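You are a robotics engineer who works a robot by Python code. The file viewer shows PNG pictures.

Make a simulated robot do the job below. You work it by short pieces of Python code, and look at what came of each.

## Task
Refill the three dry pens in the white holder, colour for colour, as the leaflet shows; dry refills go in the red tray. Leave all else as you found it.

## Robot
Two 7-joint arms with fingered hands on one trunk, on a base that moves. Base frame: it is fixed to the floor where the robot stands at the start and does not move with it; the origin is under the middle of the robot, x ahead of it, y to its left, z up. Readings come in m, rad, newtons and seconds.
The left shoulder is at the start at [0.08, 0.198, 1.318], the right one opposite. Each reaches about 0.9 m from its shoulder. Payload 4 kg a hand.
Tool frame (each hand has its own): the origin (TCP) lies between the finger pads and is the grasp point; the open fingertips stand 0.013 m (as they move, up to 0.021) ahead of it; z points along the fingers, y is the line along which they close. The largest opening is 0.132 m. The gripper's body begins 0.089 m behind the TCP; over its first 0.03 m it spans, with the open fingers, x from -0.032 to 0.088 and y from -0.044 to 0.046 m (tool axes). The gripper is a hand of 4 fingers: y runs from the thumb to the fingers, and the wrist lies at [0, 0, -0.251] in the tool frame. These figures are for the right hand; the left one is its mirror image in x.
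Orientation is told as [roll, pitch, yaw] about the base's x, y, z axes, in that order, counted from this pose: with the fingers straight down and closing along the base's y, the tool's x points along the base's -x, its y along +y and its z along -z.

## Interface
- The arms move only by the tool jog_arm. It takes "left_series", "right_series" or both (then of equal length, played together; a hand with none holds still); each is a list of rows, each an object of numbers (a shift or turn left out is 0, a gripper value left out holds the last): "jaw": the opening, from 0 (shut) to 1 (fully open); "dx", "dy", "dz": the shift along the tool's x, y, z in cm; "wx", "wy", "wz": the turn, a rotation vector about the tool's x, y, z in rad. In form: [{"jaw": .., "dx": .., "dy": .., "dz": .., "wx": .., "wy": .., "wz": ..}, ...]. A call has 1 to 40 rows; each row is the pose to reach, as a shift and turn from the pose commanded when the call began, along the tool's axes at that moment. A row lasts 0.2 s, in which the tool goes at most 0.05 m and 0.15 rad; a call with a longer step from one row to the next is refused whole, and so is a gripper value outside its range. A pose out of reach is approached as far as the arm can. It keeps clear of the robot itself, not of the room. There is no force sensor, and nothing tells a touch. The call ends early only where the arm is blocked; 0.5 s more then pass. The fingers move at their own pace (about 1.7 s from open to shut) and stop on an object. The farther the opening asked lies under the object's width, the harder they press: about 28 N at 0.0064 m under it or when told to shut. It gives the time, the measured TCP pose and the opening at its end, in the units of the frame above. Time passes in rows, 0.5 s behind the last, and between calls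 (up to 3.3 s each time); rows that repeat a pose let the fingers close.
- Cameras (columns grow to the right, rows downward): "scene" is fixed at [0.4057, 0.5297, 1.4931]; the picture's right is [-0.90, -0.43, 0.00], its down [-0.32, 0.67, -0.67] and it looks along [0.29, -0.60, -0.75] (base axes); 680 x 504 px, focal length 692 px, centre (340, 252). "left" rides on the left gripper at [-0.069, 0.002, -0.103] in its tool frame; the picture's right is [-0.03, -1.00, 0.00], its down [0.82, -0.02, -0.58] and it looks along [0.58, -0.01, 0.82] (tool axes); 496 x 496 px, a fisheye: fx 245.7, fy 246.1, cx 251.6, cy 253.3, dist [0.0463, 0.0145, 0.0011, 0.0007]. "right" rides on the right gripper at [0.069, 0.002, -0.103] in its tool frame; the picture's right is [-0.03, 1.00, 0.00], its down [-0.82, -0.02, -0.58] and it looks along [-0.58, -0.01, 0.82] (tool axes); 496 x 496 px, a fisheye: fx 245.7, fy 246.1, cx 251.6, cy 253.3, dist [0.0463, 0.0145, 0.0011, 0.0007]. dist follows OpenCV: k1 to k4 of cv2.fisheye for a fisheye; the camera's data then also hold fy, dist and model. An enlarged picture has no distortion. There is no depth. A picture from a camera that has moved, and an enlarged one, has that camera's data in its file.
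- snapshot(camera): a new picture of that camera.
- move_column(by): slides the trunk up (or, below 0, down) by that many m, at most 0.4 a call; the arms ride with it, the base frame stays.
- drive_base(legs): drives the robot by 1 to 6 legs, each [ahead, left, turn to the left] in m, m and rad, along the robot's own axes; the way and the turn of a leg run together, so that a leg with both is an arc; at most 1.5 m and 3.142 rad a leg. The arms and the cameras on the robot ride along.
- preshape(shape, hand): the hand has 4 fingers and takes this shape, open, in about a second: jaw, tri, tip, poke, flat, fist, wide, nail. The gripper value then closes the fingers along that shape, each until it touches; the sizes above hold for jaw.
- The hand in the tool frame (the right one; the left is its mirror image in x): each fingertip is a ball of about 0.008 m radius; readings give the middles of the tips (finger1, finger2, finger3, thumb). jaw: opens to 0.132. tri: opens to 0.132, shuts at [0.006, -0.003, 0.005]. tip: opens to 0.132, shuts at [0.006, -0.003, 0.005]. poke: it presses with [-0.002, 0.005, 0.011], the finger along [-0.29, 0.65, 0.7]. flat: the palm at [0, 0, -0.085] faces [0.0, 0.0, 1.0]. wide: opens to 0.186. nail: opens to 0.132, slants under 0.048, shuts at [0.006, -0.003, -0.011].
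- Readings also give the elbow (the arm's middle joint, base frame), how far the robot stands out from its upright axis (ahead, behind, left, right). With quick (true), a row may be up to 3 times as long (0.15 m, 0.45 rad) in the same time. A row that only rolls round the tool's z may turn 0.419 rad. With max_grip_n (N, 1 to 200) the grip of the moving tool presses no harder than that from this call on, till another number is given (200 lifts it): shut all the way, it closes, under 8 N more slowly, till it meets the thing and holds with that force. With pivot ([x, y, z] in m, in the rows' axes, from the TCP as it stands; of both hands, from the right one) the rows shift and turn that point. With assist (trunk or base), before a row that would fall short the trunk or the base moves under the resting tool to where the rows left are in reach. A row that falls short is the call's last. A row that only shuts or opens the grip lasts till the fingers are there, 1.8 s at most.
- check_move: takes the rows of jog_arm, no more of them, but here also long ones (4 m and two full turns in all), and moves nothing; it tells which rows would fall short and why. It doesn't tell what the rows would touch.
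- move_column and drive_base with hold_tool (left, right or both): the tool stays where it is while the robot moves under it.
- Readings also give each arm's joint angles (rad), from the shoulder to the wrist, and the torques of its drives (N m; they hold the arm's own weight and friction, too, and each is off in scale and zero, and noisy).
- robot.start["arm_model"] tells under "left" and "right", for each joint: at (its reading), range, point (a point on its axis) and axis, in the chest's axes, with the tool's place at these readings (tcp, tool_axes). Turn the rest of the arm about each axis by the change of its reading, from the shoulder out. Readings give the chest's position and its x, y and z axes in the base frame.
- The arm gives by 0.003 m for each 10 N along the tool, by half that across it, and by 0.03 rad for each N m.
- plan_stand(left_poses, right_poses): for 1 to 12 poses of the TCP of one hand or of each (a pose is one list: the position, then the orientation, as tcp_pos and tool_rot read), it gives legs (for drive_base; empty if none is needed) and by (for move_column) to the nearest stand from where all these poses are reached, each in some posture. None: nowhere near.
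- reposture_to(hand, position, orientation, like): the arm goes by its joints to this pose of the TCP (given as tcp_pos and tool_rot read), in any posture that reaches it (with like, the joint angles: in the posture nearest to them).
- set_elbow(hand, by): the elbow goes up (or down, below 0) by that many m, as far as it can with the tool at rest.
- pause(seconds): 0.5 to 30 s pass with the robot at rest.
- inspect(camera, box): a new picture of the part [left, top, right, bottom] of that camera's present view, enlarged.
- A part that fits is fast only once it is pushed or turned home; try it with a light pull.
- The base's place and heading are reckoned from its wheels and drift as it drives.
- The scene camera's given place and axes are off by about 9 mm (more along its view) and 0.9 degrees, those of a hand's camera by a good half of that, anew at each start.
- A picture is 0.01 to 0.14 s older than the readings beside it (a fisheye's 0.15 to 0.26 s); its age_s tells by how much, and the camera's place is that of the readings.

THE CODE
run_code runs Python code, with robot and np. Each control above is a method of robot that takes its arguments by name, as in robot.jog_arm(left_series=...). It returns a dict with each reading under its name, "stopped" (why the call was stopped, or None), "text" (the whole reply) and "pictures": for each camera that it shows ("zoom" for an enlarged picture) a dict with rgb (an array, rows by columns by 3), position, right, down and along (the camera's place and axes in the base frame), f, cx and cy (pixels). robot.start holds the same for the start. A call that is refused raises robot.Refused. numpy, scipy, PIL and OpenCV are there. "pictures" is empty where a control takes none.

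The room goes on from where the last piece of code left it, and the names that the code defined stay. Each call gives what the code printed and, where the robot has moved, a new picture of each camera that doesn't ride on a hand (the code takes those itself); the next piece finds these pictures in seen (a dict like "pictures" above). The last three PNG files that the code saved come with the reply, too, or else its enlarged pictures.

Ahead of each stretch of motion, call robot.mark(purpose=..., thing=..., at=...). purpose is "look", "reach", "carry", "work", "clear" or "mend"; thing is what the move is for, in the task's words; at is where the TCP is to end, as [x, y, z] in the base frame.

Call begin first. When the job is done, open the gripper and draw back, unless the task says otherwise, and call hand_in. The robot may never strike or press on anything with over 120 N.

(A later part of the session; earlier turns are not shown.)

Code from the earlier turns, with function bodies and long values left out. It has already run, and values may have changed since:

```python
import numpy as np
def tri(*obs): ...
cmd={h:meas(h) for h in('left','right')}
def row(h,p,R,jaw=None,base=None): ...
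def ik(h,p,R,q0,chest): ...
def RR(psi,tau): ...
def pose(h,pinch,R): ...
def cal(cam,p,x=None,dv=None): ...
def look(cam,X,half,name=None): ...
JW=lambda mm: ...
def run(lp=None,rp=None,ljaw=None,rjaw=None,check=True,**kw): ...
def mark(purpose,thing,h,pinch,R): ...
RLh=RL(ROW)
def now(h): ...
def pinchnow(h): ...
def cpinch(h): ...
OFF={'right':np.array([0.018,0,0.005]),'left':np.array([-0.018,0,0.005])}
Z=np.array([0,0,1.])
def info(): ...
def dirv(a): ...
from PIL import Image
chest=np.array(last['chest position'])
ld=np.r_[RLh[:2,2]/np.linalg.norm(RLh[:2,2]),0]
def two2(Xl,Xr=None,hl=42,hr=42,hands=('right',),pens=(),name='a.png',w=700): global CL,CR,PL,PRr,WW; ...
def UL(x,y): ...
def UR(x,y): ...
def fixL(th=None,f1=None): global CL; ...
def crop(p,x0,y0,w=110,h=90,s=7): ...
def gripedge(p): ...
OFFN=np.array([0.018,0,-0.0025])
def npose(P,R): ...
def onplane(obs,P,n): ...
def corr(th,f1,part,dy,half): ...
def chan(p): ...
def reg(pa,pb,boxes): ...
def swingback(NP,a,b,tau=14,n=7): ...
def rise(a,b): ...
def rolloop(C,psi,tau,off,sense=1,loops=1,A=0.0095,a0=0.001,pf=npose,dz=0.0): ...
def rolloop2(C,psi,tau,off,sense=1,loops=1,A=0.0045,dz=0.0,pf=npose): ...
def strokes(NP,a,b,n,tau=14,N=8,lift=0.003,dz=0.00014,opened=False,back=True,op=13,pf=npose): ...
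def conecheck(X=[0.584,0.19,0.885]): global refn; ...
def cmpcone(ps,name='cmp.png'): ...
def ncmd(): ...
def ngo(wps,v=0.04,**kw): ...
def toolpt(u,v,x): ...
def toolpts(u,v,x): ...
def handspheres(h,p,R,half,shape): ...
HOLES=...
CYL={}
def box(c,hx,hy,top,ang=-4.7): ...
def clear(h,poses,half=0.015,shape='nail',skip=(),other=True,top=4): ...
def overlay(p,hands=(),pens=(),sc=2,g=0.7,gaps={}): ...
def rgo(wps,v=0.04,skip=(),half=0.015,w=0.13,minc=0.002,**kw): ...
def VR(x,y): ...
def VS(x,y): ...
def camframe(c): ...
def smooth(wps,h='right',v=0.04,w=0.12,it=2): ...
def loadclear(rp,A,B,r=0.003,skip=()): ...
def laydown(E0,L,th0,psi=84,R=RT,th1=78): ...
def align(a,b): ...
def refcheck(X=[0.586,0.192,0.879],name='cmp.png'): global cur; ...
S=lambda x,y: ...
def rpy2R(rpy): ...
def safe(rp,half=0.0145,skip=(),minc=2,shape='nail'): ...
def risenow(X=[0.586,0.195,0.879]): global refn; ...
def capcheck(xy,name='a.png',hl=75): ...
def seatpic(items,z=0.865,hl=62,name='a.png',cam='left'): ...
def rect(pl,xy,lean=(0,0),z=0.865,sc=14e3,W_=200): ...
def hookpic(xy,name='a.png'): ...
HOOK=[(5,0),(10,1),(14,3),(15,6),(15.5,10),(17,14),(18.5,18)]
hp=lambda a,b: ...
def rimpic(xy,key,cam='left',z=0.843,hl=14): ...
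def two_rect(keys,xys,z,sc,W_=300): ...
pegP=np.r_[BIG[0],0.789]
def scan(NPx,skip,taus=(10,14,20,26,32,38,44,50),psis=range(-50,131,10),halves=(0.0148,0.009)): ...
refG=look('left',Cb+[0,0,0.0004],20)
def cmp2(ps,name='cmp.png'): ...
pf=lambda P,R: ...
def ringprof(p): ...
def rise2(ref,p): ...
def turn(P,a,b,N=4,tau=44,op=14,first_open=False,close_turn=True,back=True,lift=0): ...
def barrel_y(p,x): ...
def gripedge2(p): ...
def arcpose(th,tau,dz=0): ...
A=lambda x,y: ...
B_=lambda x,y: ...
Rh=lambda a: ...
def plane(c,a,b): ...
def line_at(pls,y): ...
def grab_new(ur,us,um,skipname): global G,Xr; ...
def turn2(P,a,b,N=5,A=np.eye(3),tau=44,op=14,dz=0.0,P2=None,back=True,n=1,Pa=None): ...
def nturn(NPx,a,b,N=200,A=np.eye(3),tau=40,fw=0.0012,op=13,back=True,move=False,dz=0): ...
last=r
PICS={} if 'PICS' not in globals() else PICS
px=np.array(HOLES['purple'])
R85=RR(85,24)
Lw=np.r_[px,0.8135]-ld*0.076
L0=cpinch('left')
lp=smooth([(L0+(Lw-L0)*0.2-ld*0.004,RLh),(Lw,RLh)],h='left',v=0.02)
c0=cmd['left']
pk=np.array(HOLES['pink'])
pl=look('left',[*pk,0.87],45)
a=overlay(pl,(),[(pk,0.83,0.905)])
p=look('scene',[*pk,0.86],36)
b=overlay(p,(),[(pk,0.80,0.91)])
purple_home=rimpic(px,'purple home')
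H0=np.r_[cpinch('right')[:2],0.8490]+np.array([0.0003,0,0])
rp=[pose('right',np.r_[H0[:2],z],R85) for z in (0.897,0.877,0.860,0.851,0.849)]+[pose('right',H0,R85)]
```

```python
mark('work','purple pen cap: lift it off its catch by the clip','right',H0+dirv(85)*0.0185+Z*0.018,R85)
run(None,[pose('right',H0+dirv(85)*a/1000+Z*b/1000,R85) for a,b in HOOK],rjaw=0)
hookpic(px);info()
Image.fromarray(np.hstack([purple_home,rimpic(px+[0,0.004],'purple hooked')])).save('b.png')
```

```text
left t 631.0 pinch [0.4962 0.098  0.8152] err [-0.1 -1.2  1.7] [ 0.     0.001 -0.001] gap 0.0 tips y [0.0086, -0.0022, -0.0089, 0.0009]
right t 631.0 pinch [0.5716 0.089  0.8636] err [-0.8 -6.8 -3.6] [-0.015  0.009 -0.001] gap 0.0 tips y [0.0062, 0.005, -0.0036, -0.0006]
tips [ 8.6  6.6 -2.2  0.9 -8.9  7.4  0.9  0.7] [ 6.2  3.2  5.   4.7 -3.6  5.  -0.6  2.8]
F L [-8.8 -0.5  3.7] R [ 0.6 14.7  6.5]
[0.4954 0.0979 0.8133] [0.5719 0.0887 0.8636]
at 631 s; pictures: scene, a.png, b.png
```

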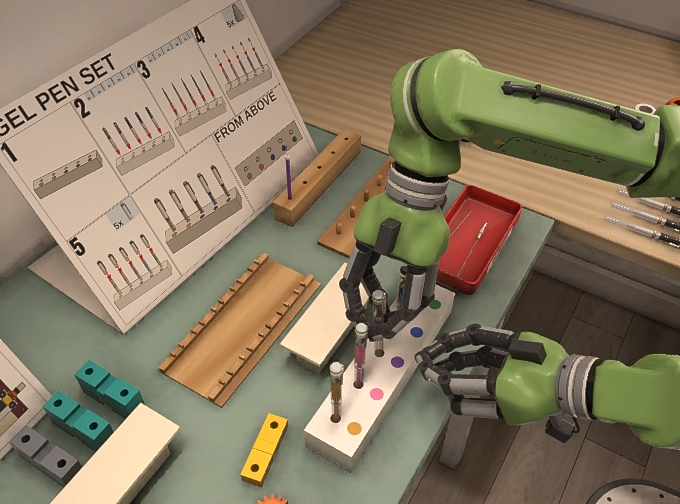

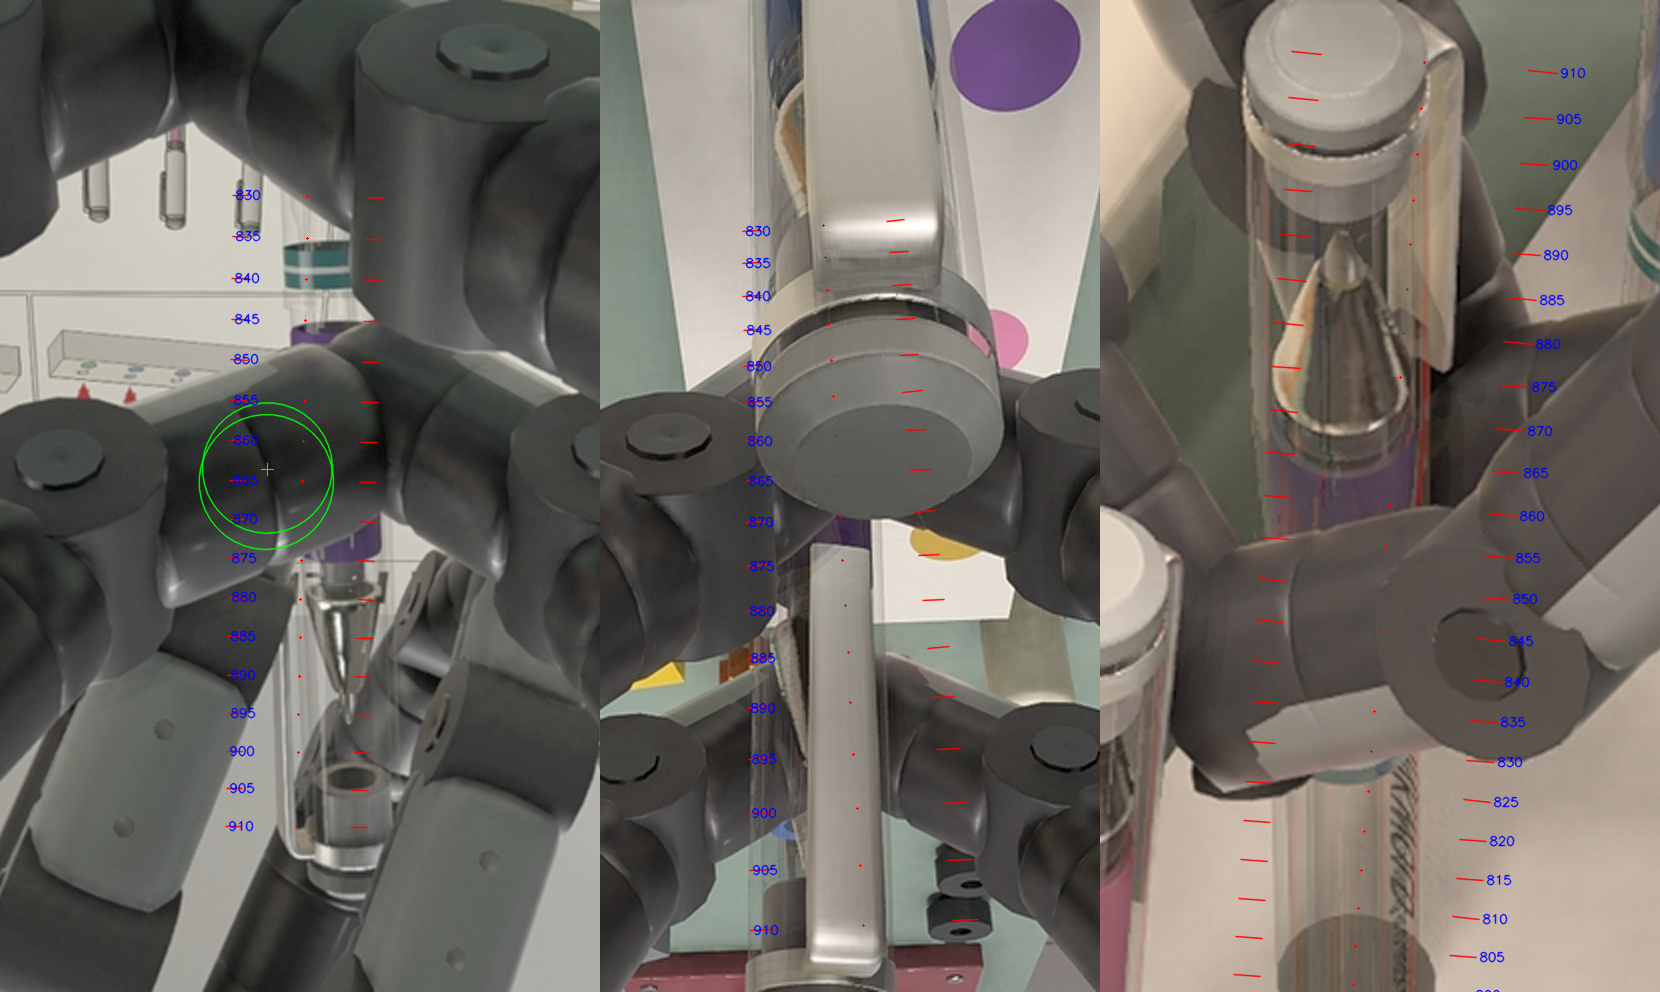

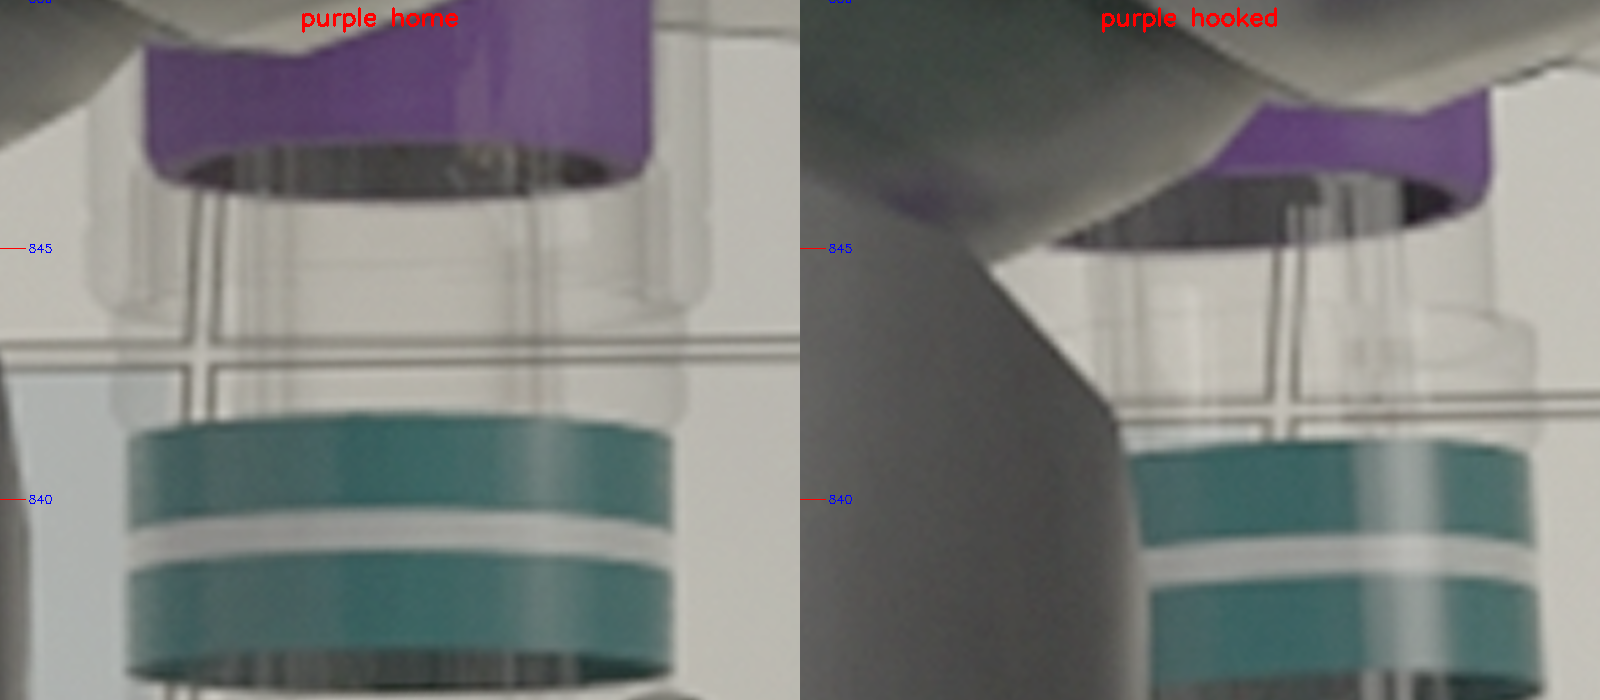

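```python
hp=lambda a,b:pose('right',H0+dirv(85)*a/1000+Z*b/1000,R85)
RG=RR(60,45)
S0_=np.r_[px+[0.0028,0.0050],0.891]
rp=[hp(10,15),hp(4,12),hp(4,12)]
c0=cmd['right'];cmd['right']=rp[-1]
rp+=smooth([(S0_-Z*0.010-dirv(85)*0.010,RR(83,27)),(S0_-dirv(72)*0.003,RR(72,38)),(S0_,RG)],v=0.015);cmd['right']=c0
mark('reach','purple pen cap','right',S0_,RG)
safe(rp[2:],half=0.02,shape='tri',skip=('purple',));print(clear('right',rp[-1:],0.007,shape='tri',skip=('purple',)))
run(None,rp,rjaw=[0,0]+[JW(24)]*(len(rp)-2))
two2([*px,0.885],hl=50,hr=70,hands=('right',),pens=[(px,0.86,0.91)],name='a.png');info()
```

```text
8 rows; pink 4(idleFnail,row 6); pink clip 6(idleF0,row 3); other hand 18(workF0,row 0); blue 22(workT1,row 7)
pink 8(idleFnail,row 0); pink clip 9(idleFnail,row 0); blue 17(workT1,row 0); blue clip 25(workT1,row 0)
left t 634.2 pinch [0.496  0.1005 0.8127] err [-0.3  1.3 -0.8] [-0.001  0.    -0.002] gap 0.0 tips y [0.0086, -0.0022, -0.0089, 0.0009]
right t 634.2 pinch [0.5744 0.0975 0.8914] err [-0.4 -0.5  0.3] [-0.002  0.001  0.001] gap 0.0235 tips y [0.0198, 0.0201, -0.0206, -0.0188]
tips [ 8.6  6.6 -2.2  0.9 -8.9  7.4  0.9  0.7] [ 19.8   4.9  20.1   5.6 -20.6   6.  -18.8   4.8]
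F L [-8.  -0.4  3.3] R [ 0.7  1.3 -1.7]
[0.4959 0.1006 0.8144] [0.5749 0.0976 0.8917]
at 634 s; pictures: scene, a.png
```

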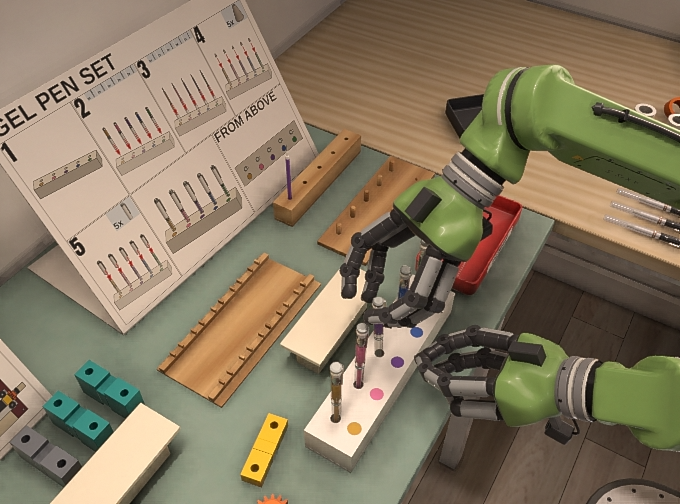

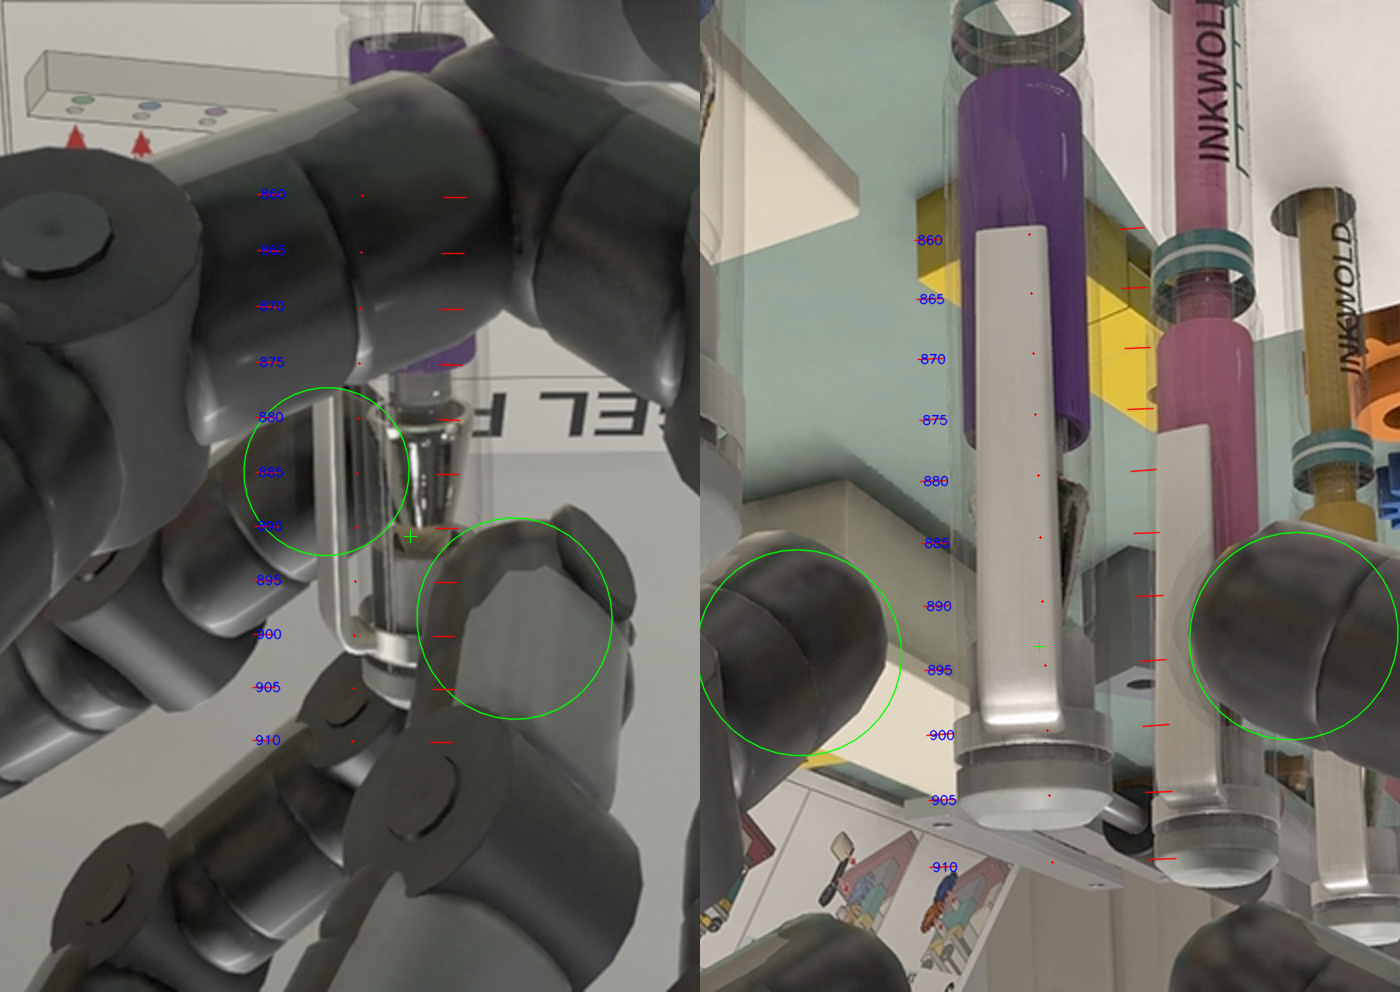

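```python
G=cpinch('right')+dirv(60)*0.0016-RG[:,1]*0.0006
axp=np.array([0.038,0.052,1.])
mark('carry','purple pen cap to a peg','right',[0.7163,-0.0897,0.8145],RR(35,45))
rp=[pose('right',G,RG)]*2+[pose('right',G+axp*z,RG) for z in (0.004,0.014,0.03,0.046,0.06,0.066)]
run(None,rp,rjaw=[JW(24),0],max_grip_n=2)
two2(np.r_[px+axp[:2]*0.13,0.915],np.r_[px+axp[:2]*0.15,0.93],hl=70,hr=90,hands=('right',),name='a.png');info()
```

```text
left t 636.8 pinch [0.496  0.1005 0.813 ] err [-0.3  1.3 -0.5] [-0.001  0.    -0.002] gap 0.0 tips y [0.0086, -0.0022, -0.0089, 0.0009]
right t 636.8 pinch [0.5793 0.1044 0.9573] err [0.7 1.9 0.3] [-0.001 -0.002  0.001] gap 0.0048 tips y [0.0132, 0.0076, -0.0065, -0.0117]
tips [ 8.6  6.6 -2.2  0.9 -8.9  7.4  0.9  0.7] [ 13.2   5.2   7.6   5.   -6.5   5.1 -11.7   6.1]
F L [-9.1 -0.5  3.9] R [ 0.9  1.3 -1.5]
[0.4959 0.1006 0.8147] [0.5797 0.1034 0.9586]
at 637 s; pictures: scene, a.png
```

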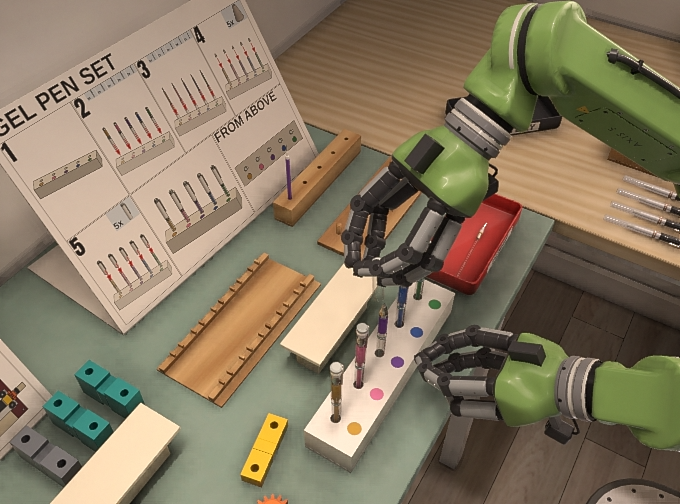

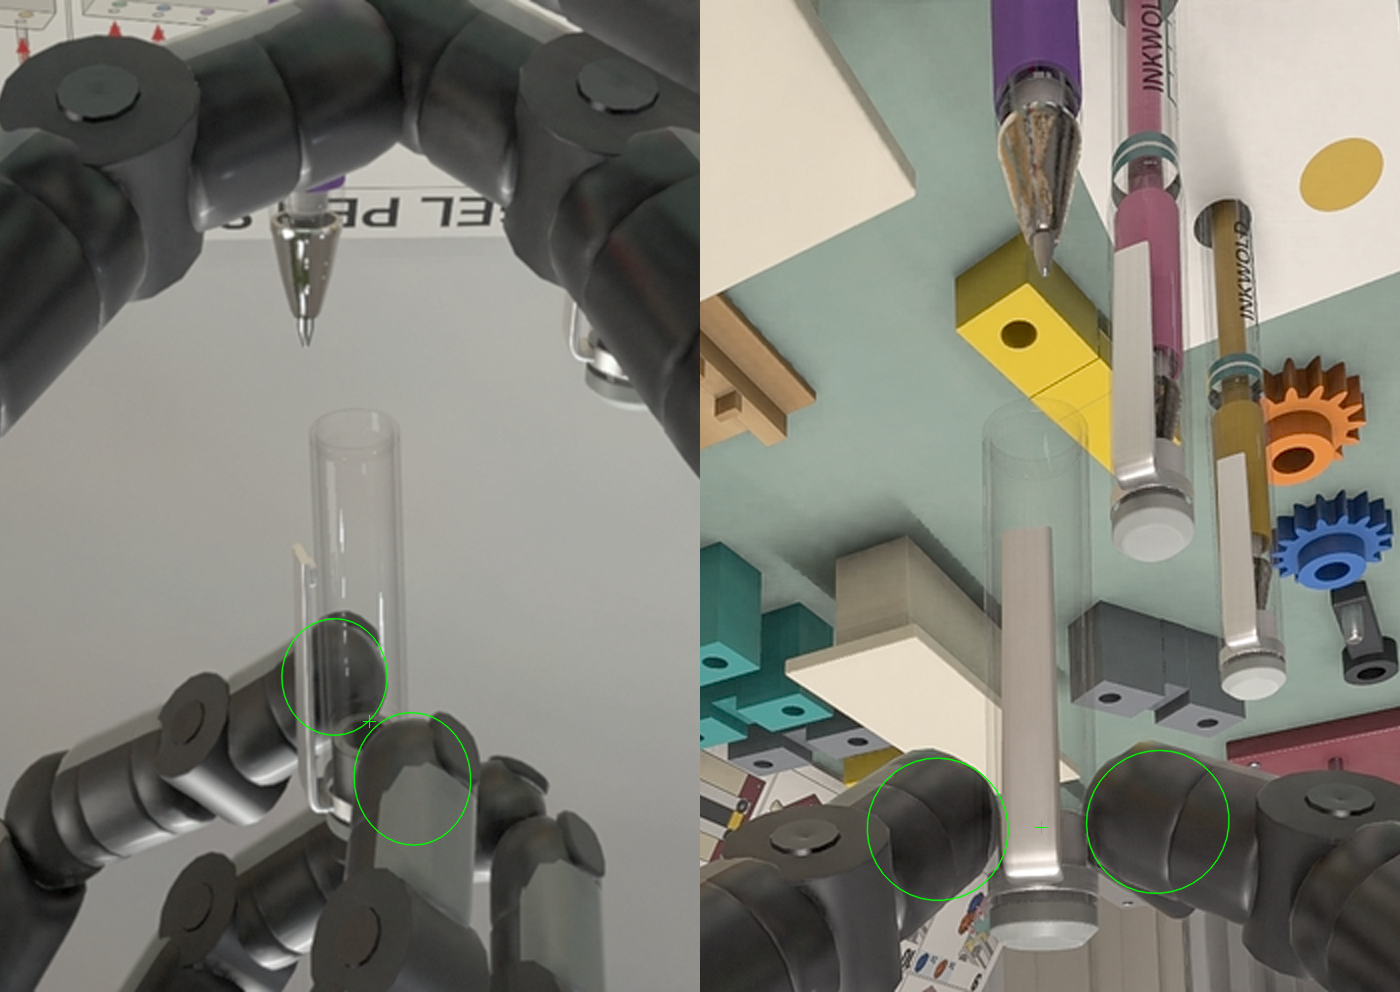

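```python
Cm,res=tri(UL(354,428),UR(1036,440));Cp,res2=tri(UL(364,720),UR(1042,820));print(Cm,res,Cp,res2)
Tp,r3=tri(UL(305,346),UR(1046,274));print('tip',Tp,r3)
t,R=now('right');Cmt=R.T@(Cm-t);print('mouth-pinch',Cm-pinchnow('right'),'axis',(Cp-Cm)/np.linalg.norm(Cp-Cm))
RP=RR(35,45)
Rr=RP@cmd['right'][1].T
RP=align(Rr@(Cp-Cm),Z)@RP
tgt=pegP+Z*0.006-RP@(Cmt-OFF['right']);print(tgt)
Pr=cpinch('right')
rp=smooth([(Pr+[0.05,-0.03,0.012],RR(55,45)),(tgt+Z*0.08,RP),(tgt,RP)],v=0.035)
safe(rp,half=0.013,shape='tri',skip=('purple',));print(loadclear(rp,OFF['right'],Cmt,0.007,skip=('purple','purple clip','P0')))
Lj=np.r_[px,0.8135]-ld*0.020
L0=cpinch('left');Lpre=Lj-ld*0.014
lp=[pose('left',L0+(Lpre-L0)*u,RLh) for u in (0,0.05,0.2,0.4,0.6,0.8,0.95,1)]
print('left',clear('left',lp,0.006,shape='tri',other=False))
run(lp,rp,rjaw=0)
pr=look('right',pegP+Z*0.005,40);a=overlay(pr,())
p=look('scene',pegP+Z*0.01,25);b=overlay(p,())
pl=look('left',[*px,0.855],60);c=overlay(pl,(),[(px,0.83,0.9)])
Image.fromarray(np.hstack([a[:,196:796],b[:992,380:980],c[:,196:796]])).save('a.png')
```

```text
[0.5772 0.1005 0.9127] [0.0002, 0.0002] [0.5792 0.1027 0.9581] [0.0, 0.0]
tip [0.5717 0.0939 0.8986] [0.0001, 0.0001]
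mouth-pinch [-0.0026 -0.0029 -0.046 ] axis [0.044  0.048  0.9979]
[ 0.7171 -0.0894  0.8411]
10 rows; new purple 41(idleT0,row 8); P0 44(workFnail,row 9); P1 51(workT0,row 9); pink 56(workFnail,row 0)
[('board', 18, 9), ('table', 28, 9), ('P1', 30, 9), ('pink clip', 36, 0)]
left purple 2(idleTnail,row 7); holder 5(workFnail,row 5); purple clip 12(idleF0,row 7); pink 20(idleT0,row 7)
left t 639.8 pinch [0.5382 0.0965 0.8142] err [0.1 0.7 0.7] [-0.001  0.    -0.001] gap 0.0 tips y [0.0086, -0.0022, -0.0089, 0.0009]
right t 639.8 pinch [ 0.7161 -0.0892  0.8423] err [-0.9  0.2  1.2] [-0.001  0.003 -0.001] gap 0.0048 tips y [0.0132, 0.0076, -0.0065, -0.0117]
at 640 s; pictures: scene, a.png
```

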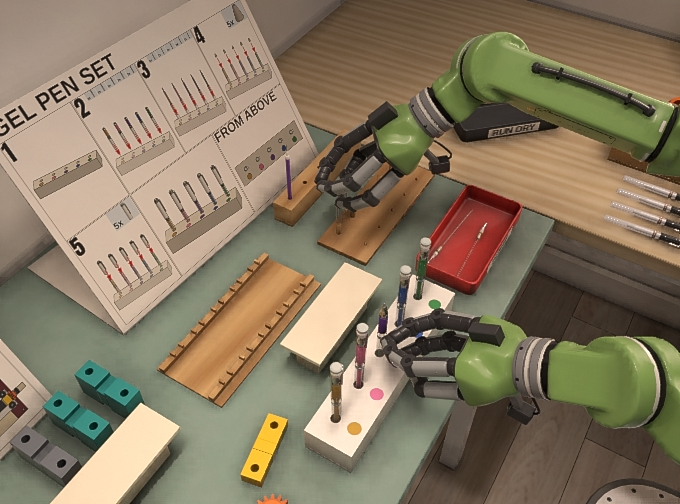

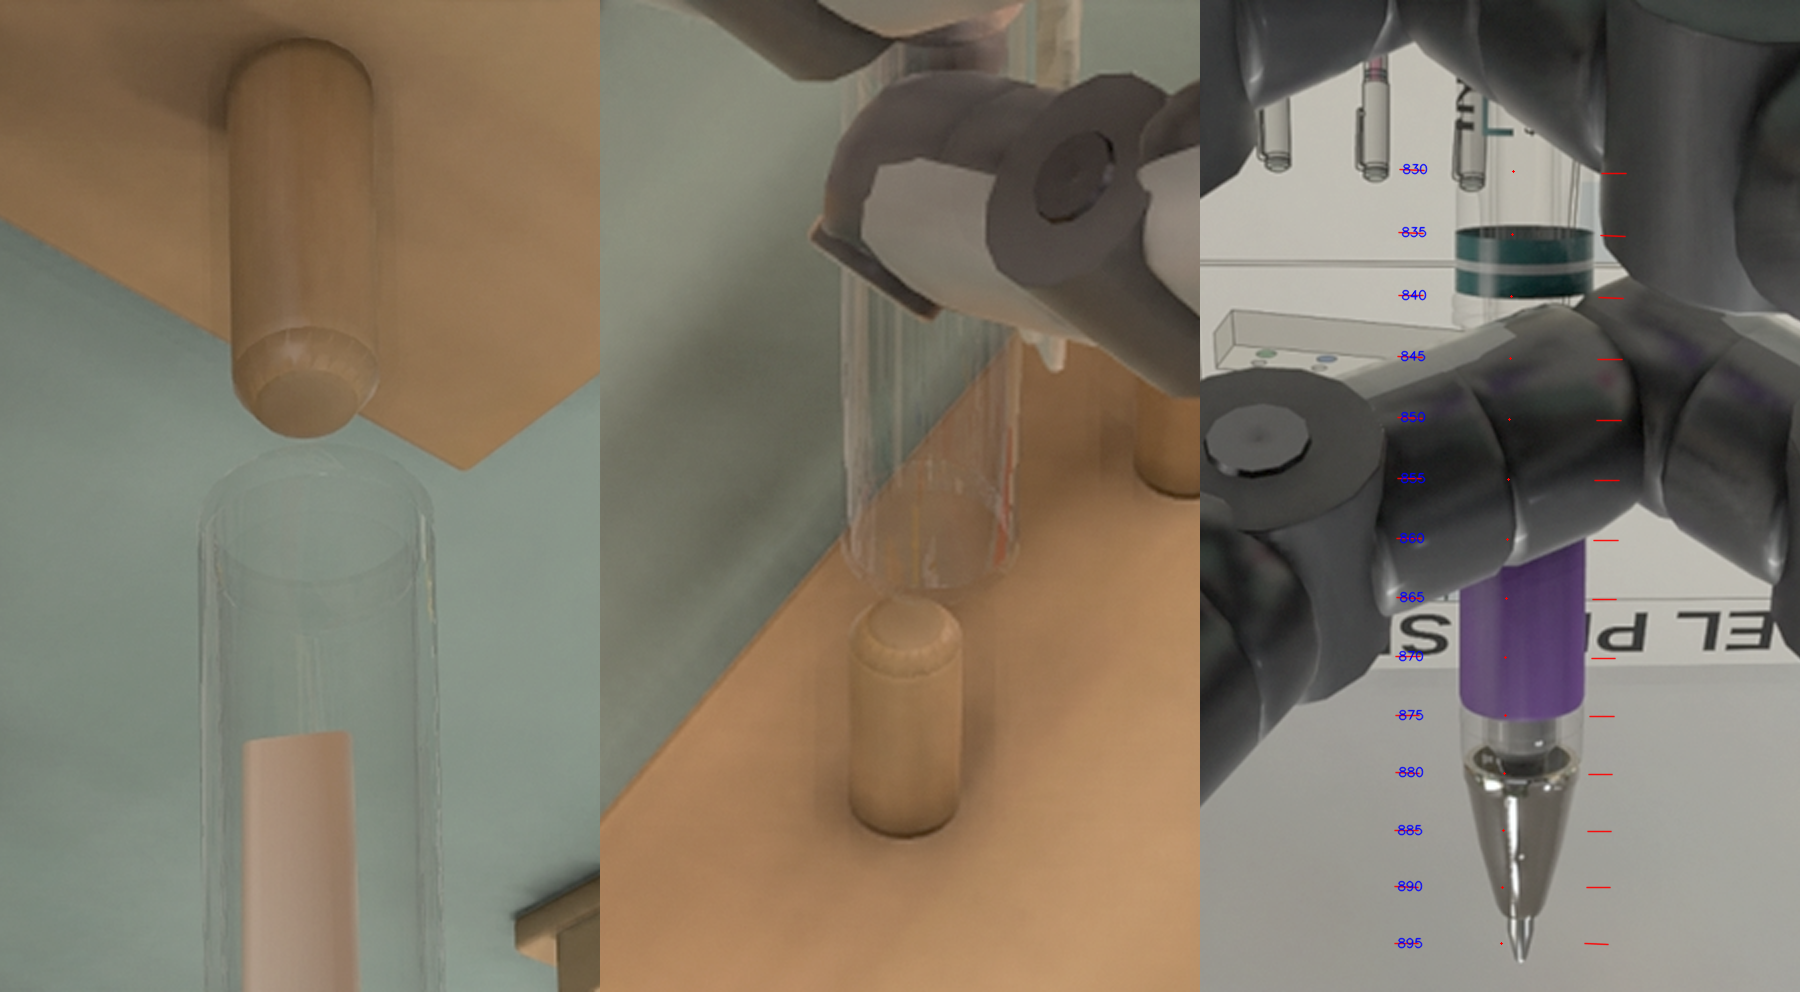

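```python
cr=cal('right',pr);cs=cal('scene',p)
A=lambda x,y:(cr,(x+196)/2,y/2);B_=lambda x,y:(cs,(x-600+380)/2,y/2)
Cm,r1=tri(A(316,527),B_(930,535));Pg,r2=tri(A(306,403),B_(904,622));print(Cm,r1,Pg,r2,(Cm-Pg)*1000)
P1=cpinch('right')-np.r_[(Cm-Pg)[:2],0]
drop=Cm[2]-Pg[2]+0.0195
rp=[pose('right',P1-Z*z,RP) for z in (0.001,0.005,0.011,0.018,drop-0.003,drop)]
L0=cpinch('left');Lj=np.r_[px,0.8135]-ld*0.0205-np.array([0,0.0042,0])
lp=[pose('left',L0+ld*a+np.array([0,b,0]),RLh) for a,b in ((0.001,-0.002),(0.003,-0.004),(0.007,-0.0042),(0.011,-0.0042))]+[pose('left',Lj,RLh)]
print('left',clear('left',lp,0.006,shape='tri',other=False,skip=('purple',)))
BL=np.array(last['left_joint torques']);BR=np.array(last['right_joint torques'])
run(lp,rp,rjaw=0)
info();CAPPOSE=(cpinch('right').copy(),RP.copy())
p=look('scene',pegP+Z*0.01,30);b=overlay(p,())
pr=look('right',pegP+Z*0.005,60);a=overlay(pr,())
pl=look('left',[*px,0.855],60);c=overlay(pl,(),[(px,0.83,0.9)])
Image.fromarray(np.hstack([a[:,196:796],b[:992,380:980],c[:,196:796]])).save('a.png')
```

```text
[ 0.7144 -0.0905  0.7957] [0.0009, 0.0009] [ 0.716  -0.0896  0.7873] [0.0008, 0.0008] [-1.6484 -0.8782  8.3794]
left holder 5(workFnail,row 0); blue 10(idleF0,row 4); pink clip 13(idleT0,row 4); pink 14(idleT0,row 4)
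left t 641.5 pinch [0.547  0.0923 0.8134] err [-4.7  1.8 -0. ] [-0.001 -0.005  0.001] gap 0.0 tips y [0.0082, -0.0022, -0.0105, -0.0015]
right t 641.5 pinch [ 0.7183 -0.0877  0.8144] err [-0.3  0.8  1.1] [0.    0.002 0.002] gap 0.0048 tips y [0.0132, 0.0076, -0.0065, -0.0117]
tips [  8.2   7.6  -2.2   0.9 -10.5   6.2  -1.5   4. ] [ 13.2   5.2   7.6   5.   -6.5   5.1 -11.7   6.1]
F L [ 7.3 -1.3  0.3] R [-0.9 -0.4 -1.1]
[0.547  0.0934 0.8124] [ 0.7168 -0.0885  0.8145]
at 641 s; pictures: scene, a.png
```

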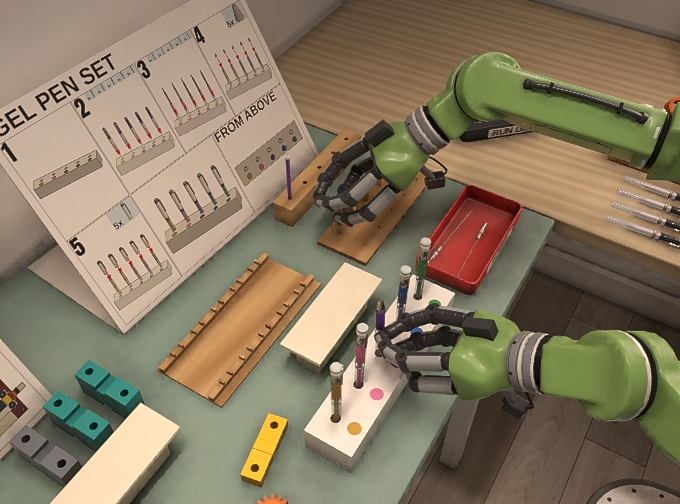

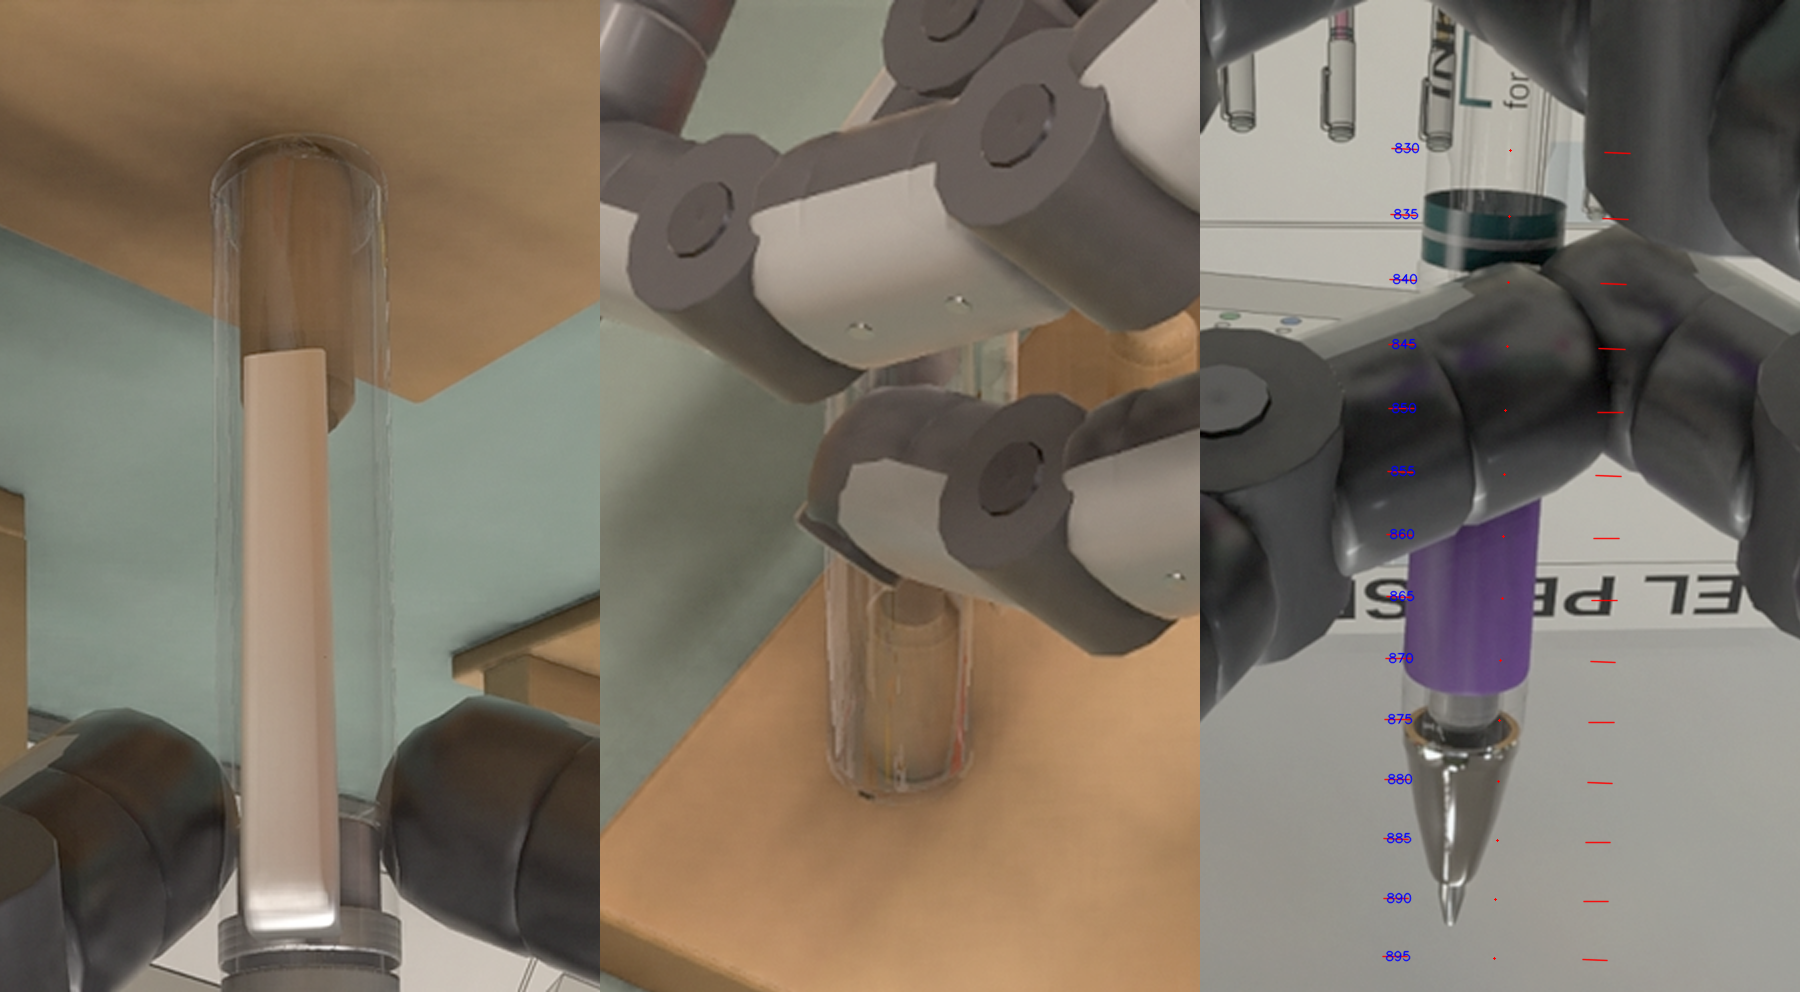

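```python
CYL['parked cap']=(np.array([0.7163,-0.0897]),0.0085,0.76,0.831)
o=OFF['right'].copy();OFF['right']=np.array([0.018,0,-0.011])
scan(np.array([0.5768,0.0905,0.8822]),('purple',),taus=(14,26,32,38,44,50,56),psis=range(-30,141,10))
print()
for tau in (40,44,48,52,56):
    s=''
    for psi in range(20,141,10):
        c=min([clear('right',[pf(np.array([0.577,0.0903,0.8875]),RR(psi,tau))],hf,skip=('purple',),top=1) for hf in (0.0148,0.009)],key=lambda c:float(c.split('(')[0].split()[-1]))
        qq,e=ik('right',*pf(np.array([0.577,0.0903,0.8875]),RR(psi,tau)),np.array(last['right_joint angles']),chest)
        s+='%3d:%3d%s%s '%(psi,float(c.split('(')[0].split()[-1]),c[0],'x' if e>0.002 else ' ')
    print(tau,s)
OFF['right']=o
```

```text
-30  -20  -10    0   10   20   30   40   50   60   70   80   90  100  110  120  130  140
 14   2b  -3p  -8p  -8b  -3b   2p  -5p  -9p  -9p  -8p  -6p  -4p   0p  -3p  -5p  -8p  -9p  -9p 
 26  -3p  -7p  -9p  -9b  -7b  -3b  -2p  -3p  -2p  -1p   0p   1p   3p   1p  -1p   0p  -2p  -4b 
 32  -6p  -9p -11p -12o  -8b  -6b   0p   0p   1p   3p   3p   4p   6p   4p   3p   4p   0b  -6bx
 38  -9p -10p -17o -20o -10b  -8b  -2b   3p   5p   7p   7p   8p   9p   8p   7p   4b  -3bx -9bx
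 44 -11p -17o -18o -21o -18o -11b  -5b   3b   9p  11p  11p  12p  13p  12p  10b   2b  -5bx-11bx
 50 -13p -28o -23o -28o -31o -13b  -7b   1b   9b  14o  15p   6g   9g  14b   8b  -1bx -8bx-13bx
 56 -14p -26o -22o -26o -29o -14b  -9b  -1b   6b  12o  11o   4g   8g  12b   5b  -2bx-10bx-15bx

40  20: -5b   30:  1b   40:  2p   50:  3p   60:  4p   70:  5p   80:  6p   90:  6p  100:  5p  110:  5p  120:  4p  130: -1bx 140: -6bx 
44  20: -7b   30: -1b   40:  4p   50:  5p   60:  7p   70:  7p   80:  8p   90:  9p  100:  8p  110:  7p  120:  6b  130: -2bx 140: -7bx 
48  20: -9o   30: -2b   40:  6p   50:  7p   60:  9p   70:  9p   80:  3g   90:  7g  100: 10p  110:  9p  120:  4bx 130: -4bx 140: -8bx 
52  20:-12o   30: -3b   40:  4b   50:  9b   60: 11p   70: 10g   80: -1g   90:  3g  100: 13p  110:  8b  120:  3bx 130: -5bx 140:-10bx 
56  20:-14o   30: -4b   40:  1b   50:  7b   60: 13b   70:  9g   80: -3g   90:  2g  100: 12b  110:  6b  120:  1bx 130: -6bx 140:-11bx
at 641 s; pictures: none, as the robot has not moved
```

```python
Pr=cpinch('right');TG=44
NPp=np.array([0.5768,0.0905,0.8822])
Pup=np.array([0.576,0.086,0.955])
robot.mark(purpose='clear',thing='purple pen cap on its peg',at=list(map(float,pose('right',Pr+Z*0.05,RP)[0])))
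rp=[cmd['right'],pose('right',Pr+Z*0.012,RP),pose('right',Pr+Z*0.035,RP)]
c0=cmd['right'];cmd['right']=rp[-1]
rp+=smooth([(Pr+Z*0.125+[-0.03,0.03,0],RR(38,44)),(Pup,RR(48,TG))]);cmd['right']=c0
safe(rp,half=0.02,shape='tri',skip=('parked cap','P0'));print(clear('right',rp[-1:],0.07,shape='tri'))
run(None,rp,rjaw=JW(24))
robot.mark(purpose='reach',thing='purple pen cone',at=list(map(float,npose(NPp,RR(48,TG))[0])))
last=robot.preshape(shape='nail',hand='right');OFF['right']=np.array([0.018,0,-0.011])
info()
two2([0.577,0.09,0.885],hl=35,hr=30,hands=(),name='a.png')
p=look('scene',pegP+Z*0.01,30,'b.png')
```

```text
11 rows; P1 26(workT0,row 0); board 34(workFnail,row 0); new purple 36(idleT0,row 0); purple 41(workFnail,row 9)
other hand 36(workF1,row 0); pink 61(workFnail,row 0); pink clip 64(workFnail,row 0); blue 67(workT0,row 0)
left t 645.6 pinch [0.5472 0.0922 0.8133] err [-4.5  1.7 -0.1] [-0.001 -0.005  0.003] gap 0.0 tips y [0.0082, -0.0022, -0.0105, -0.0015]
right t 645.6 pinch [0.5772 0.0882 0.954 ] err [ 1.3  2.2 -1. ] [ 0.    -0.001 -0.004] gap 0.0254 tips y [0.0197, 0.0198, -0.0211, -0.02]
tips [  8.2   7.6  -2.2   0.9 -10.5   6.2  -1.5   4. ] [ 72.7   5.7  71.9   5.3 -73.    6.3 -72.8   6.2]
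F L [ 4.5 -0.9  2.3] R [ 0.3  0.1 -1.5]
[0.5472 0.0932 0.8123] [0.5698 0.08   0.9663]
at 647 s; pictures: scene, a.png, b.png
```

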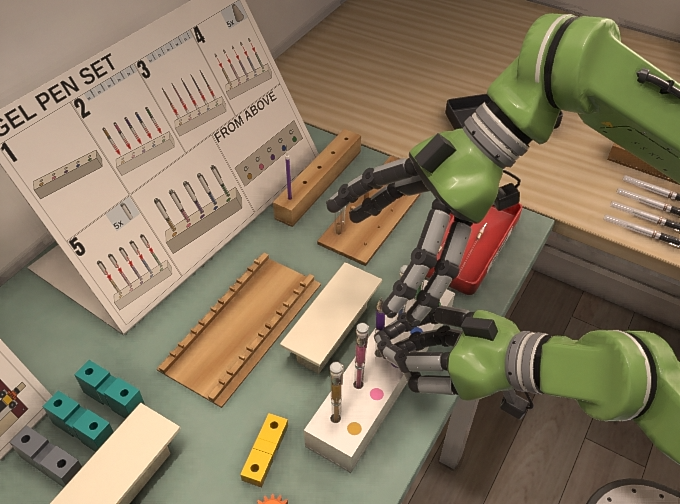

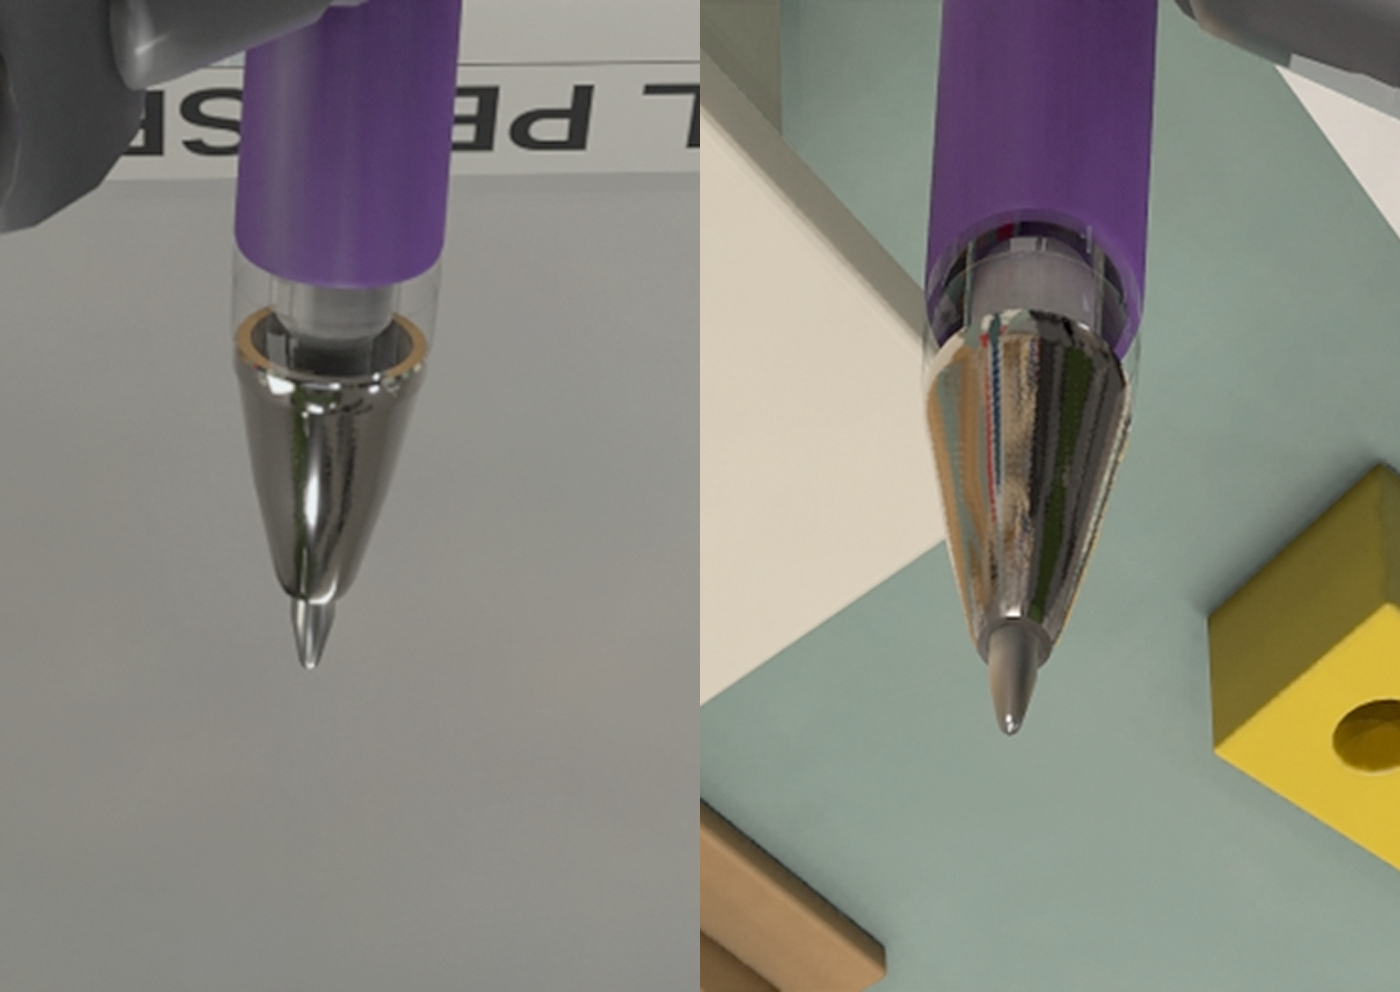

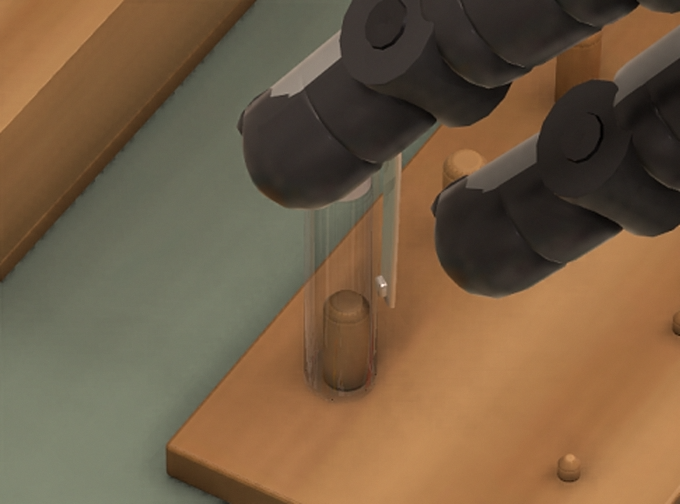

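```python
Cb,r1=tri(UL(332,340),UR(1030,395));Tp,r2=tri(UL(310,668),UR(1012,733));print(Cb,r1,Tp,r2,(Tp-Cb)/np.linalg.norm(Tp-Cb))
Xc=Cb+[0,0,0.0004]
refP=look('left',Xc,20);print(gripedge2(refP),rise2(refP,refP),rise2(refG,refP),barrel_y(refP,Cb[0]))
txtP=look('left',[*px,0.828],30)
FW=0.0015
def npose2(P,R,tau=44,fw=FW): return (np.array(P)-R@(OFFN-fw*(RR(0,tau).T@dirv(0))),R)
NPp=np.r_[Cb[:2],0.8826]+np.array([0.0001,0.0002,0]);RA=RR(48,TG)
p0,R0=cmd['right'];p1_=npose2(NPp,RA)[0]
us=[0.03,0.08,0.14,0.21,0.3,0.42,0.58,0.76,0.92,1]
rp=[(p0+(p1_-p0)*u,RA) for u in us]
safe(rp[:3],half=0.07,skip=('purple',));safe(rp[3:6],half=0.045,skip=('purple',));safe(rp[6:],half=0.0148,skip=('purple',))
run(None,rp,rjaw=JW(13))
BR=np.array(last['right_joint torques'])
two2(NPp,hl=30,hr=40,hands=('right',),name='a.png')
sw=[npose2(NPp,RR(48+7*i,TG)) for i in range(1,11)]
print(robot.check_move(right_series=[row('right',*x) for x in sw])['text']);print(clear('right',sw,0.0148,skip=('purple',)))
cmp2([refG,refP])
```

```text
[0.577  0.0891 0.8781] [0.0002, 0.0002] [0.578  0.0881 0.8959] [0.0001, 0.0001] [ 0.0542 -0.0546  0.997 ]
(254.5, np.float64(208.43061622977257)) (0.0, np.float64(1.0)) (-0.02, np.float64(0.56)) 0.08917492660730647
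3 rows; other hand 29(workF1,row 2); blue 63(workTnail,row 2); pink 65(workFnail,row 2); blue clip 68(workT0,row 2)
3 rows; other hand 18(workF1,row 2); blue 36(workT0,row 2); pink 41(workFnail,row 2); blue clip 42(workT0,row 2)
4 rows; pink 8(idleF0,row 3); pink clip 9(idleF0,row 3); blue 14(workT1,row 3); blue clip 17(workT2,row 3)
left t 649.1 pinch [0.5472 0.0922 0.8133] err [-4.5  1.7 -0.1] [-0.001 -0.005  0.003] gap 0.0 tips y [0.0082, -0.0022, -0.0105, -0.0015]
right t 649.1 pinch [0.5748 0.0882 0.8882] err [ 0.8  2.1 -0.5] [-0.001 -0.001 -0.005] gap 0.0142 tips y [0.0145, 0.0139, -0.0142, -0.0159]
every row is in reach
right fingertips at the last pose, as now bent (base frame): [[0.566, 0.079, 0.888], [0.554, 0.102, 0.913], [0.579, 0.115, 0.913], [0.593, 0.094, 0.888]]
blue 7(workF1,row 9); pink clip 10(idleF0,row 0); pink 10(idleF0,row 0); blue clip 12(workF1,row 9)
at 649 s; pictures: scene, a.png, cmp.png
```

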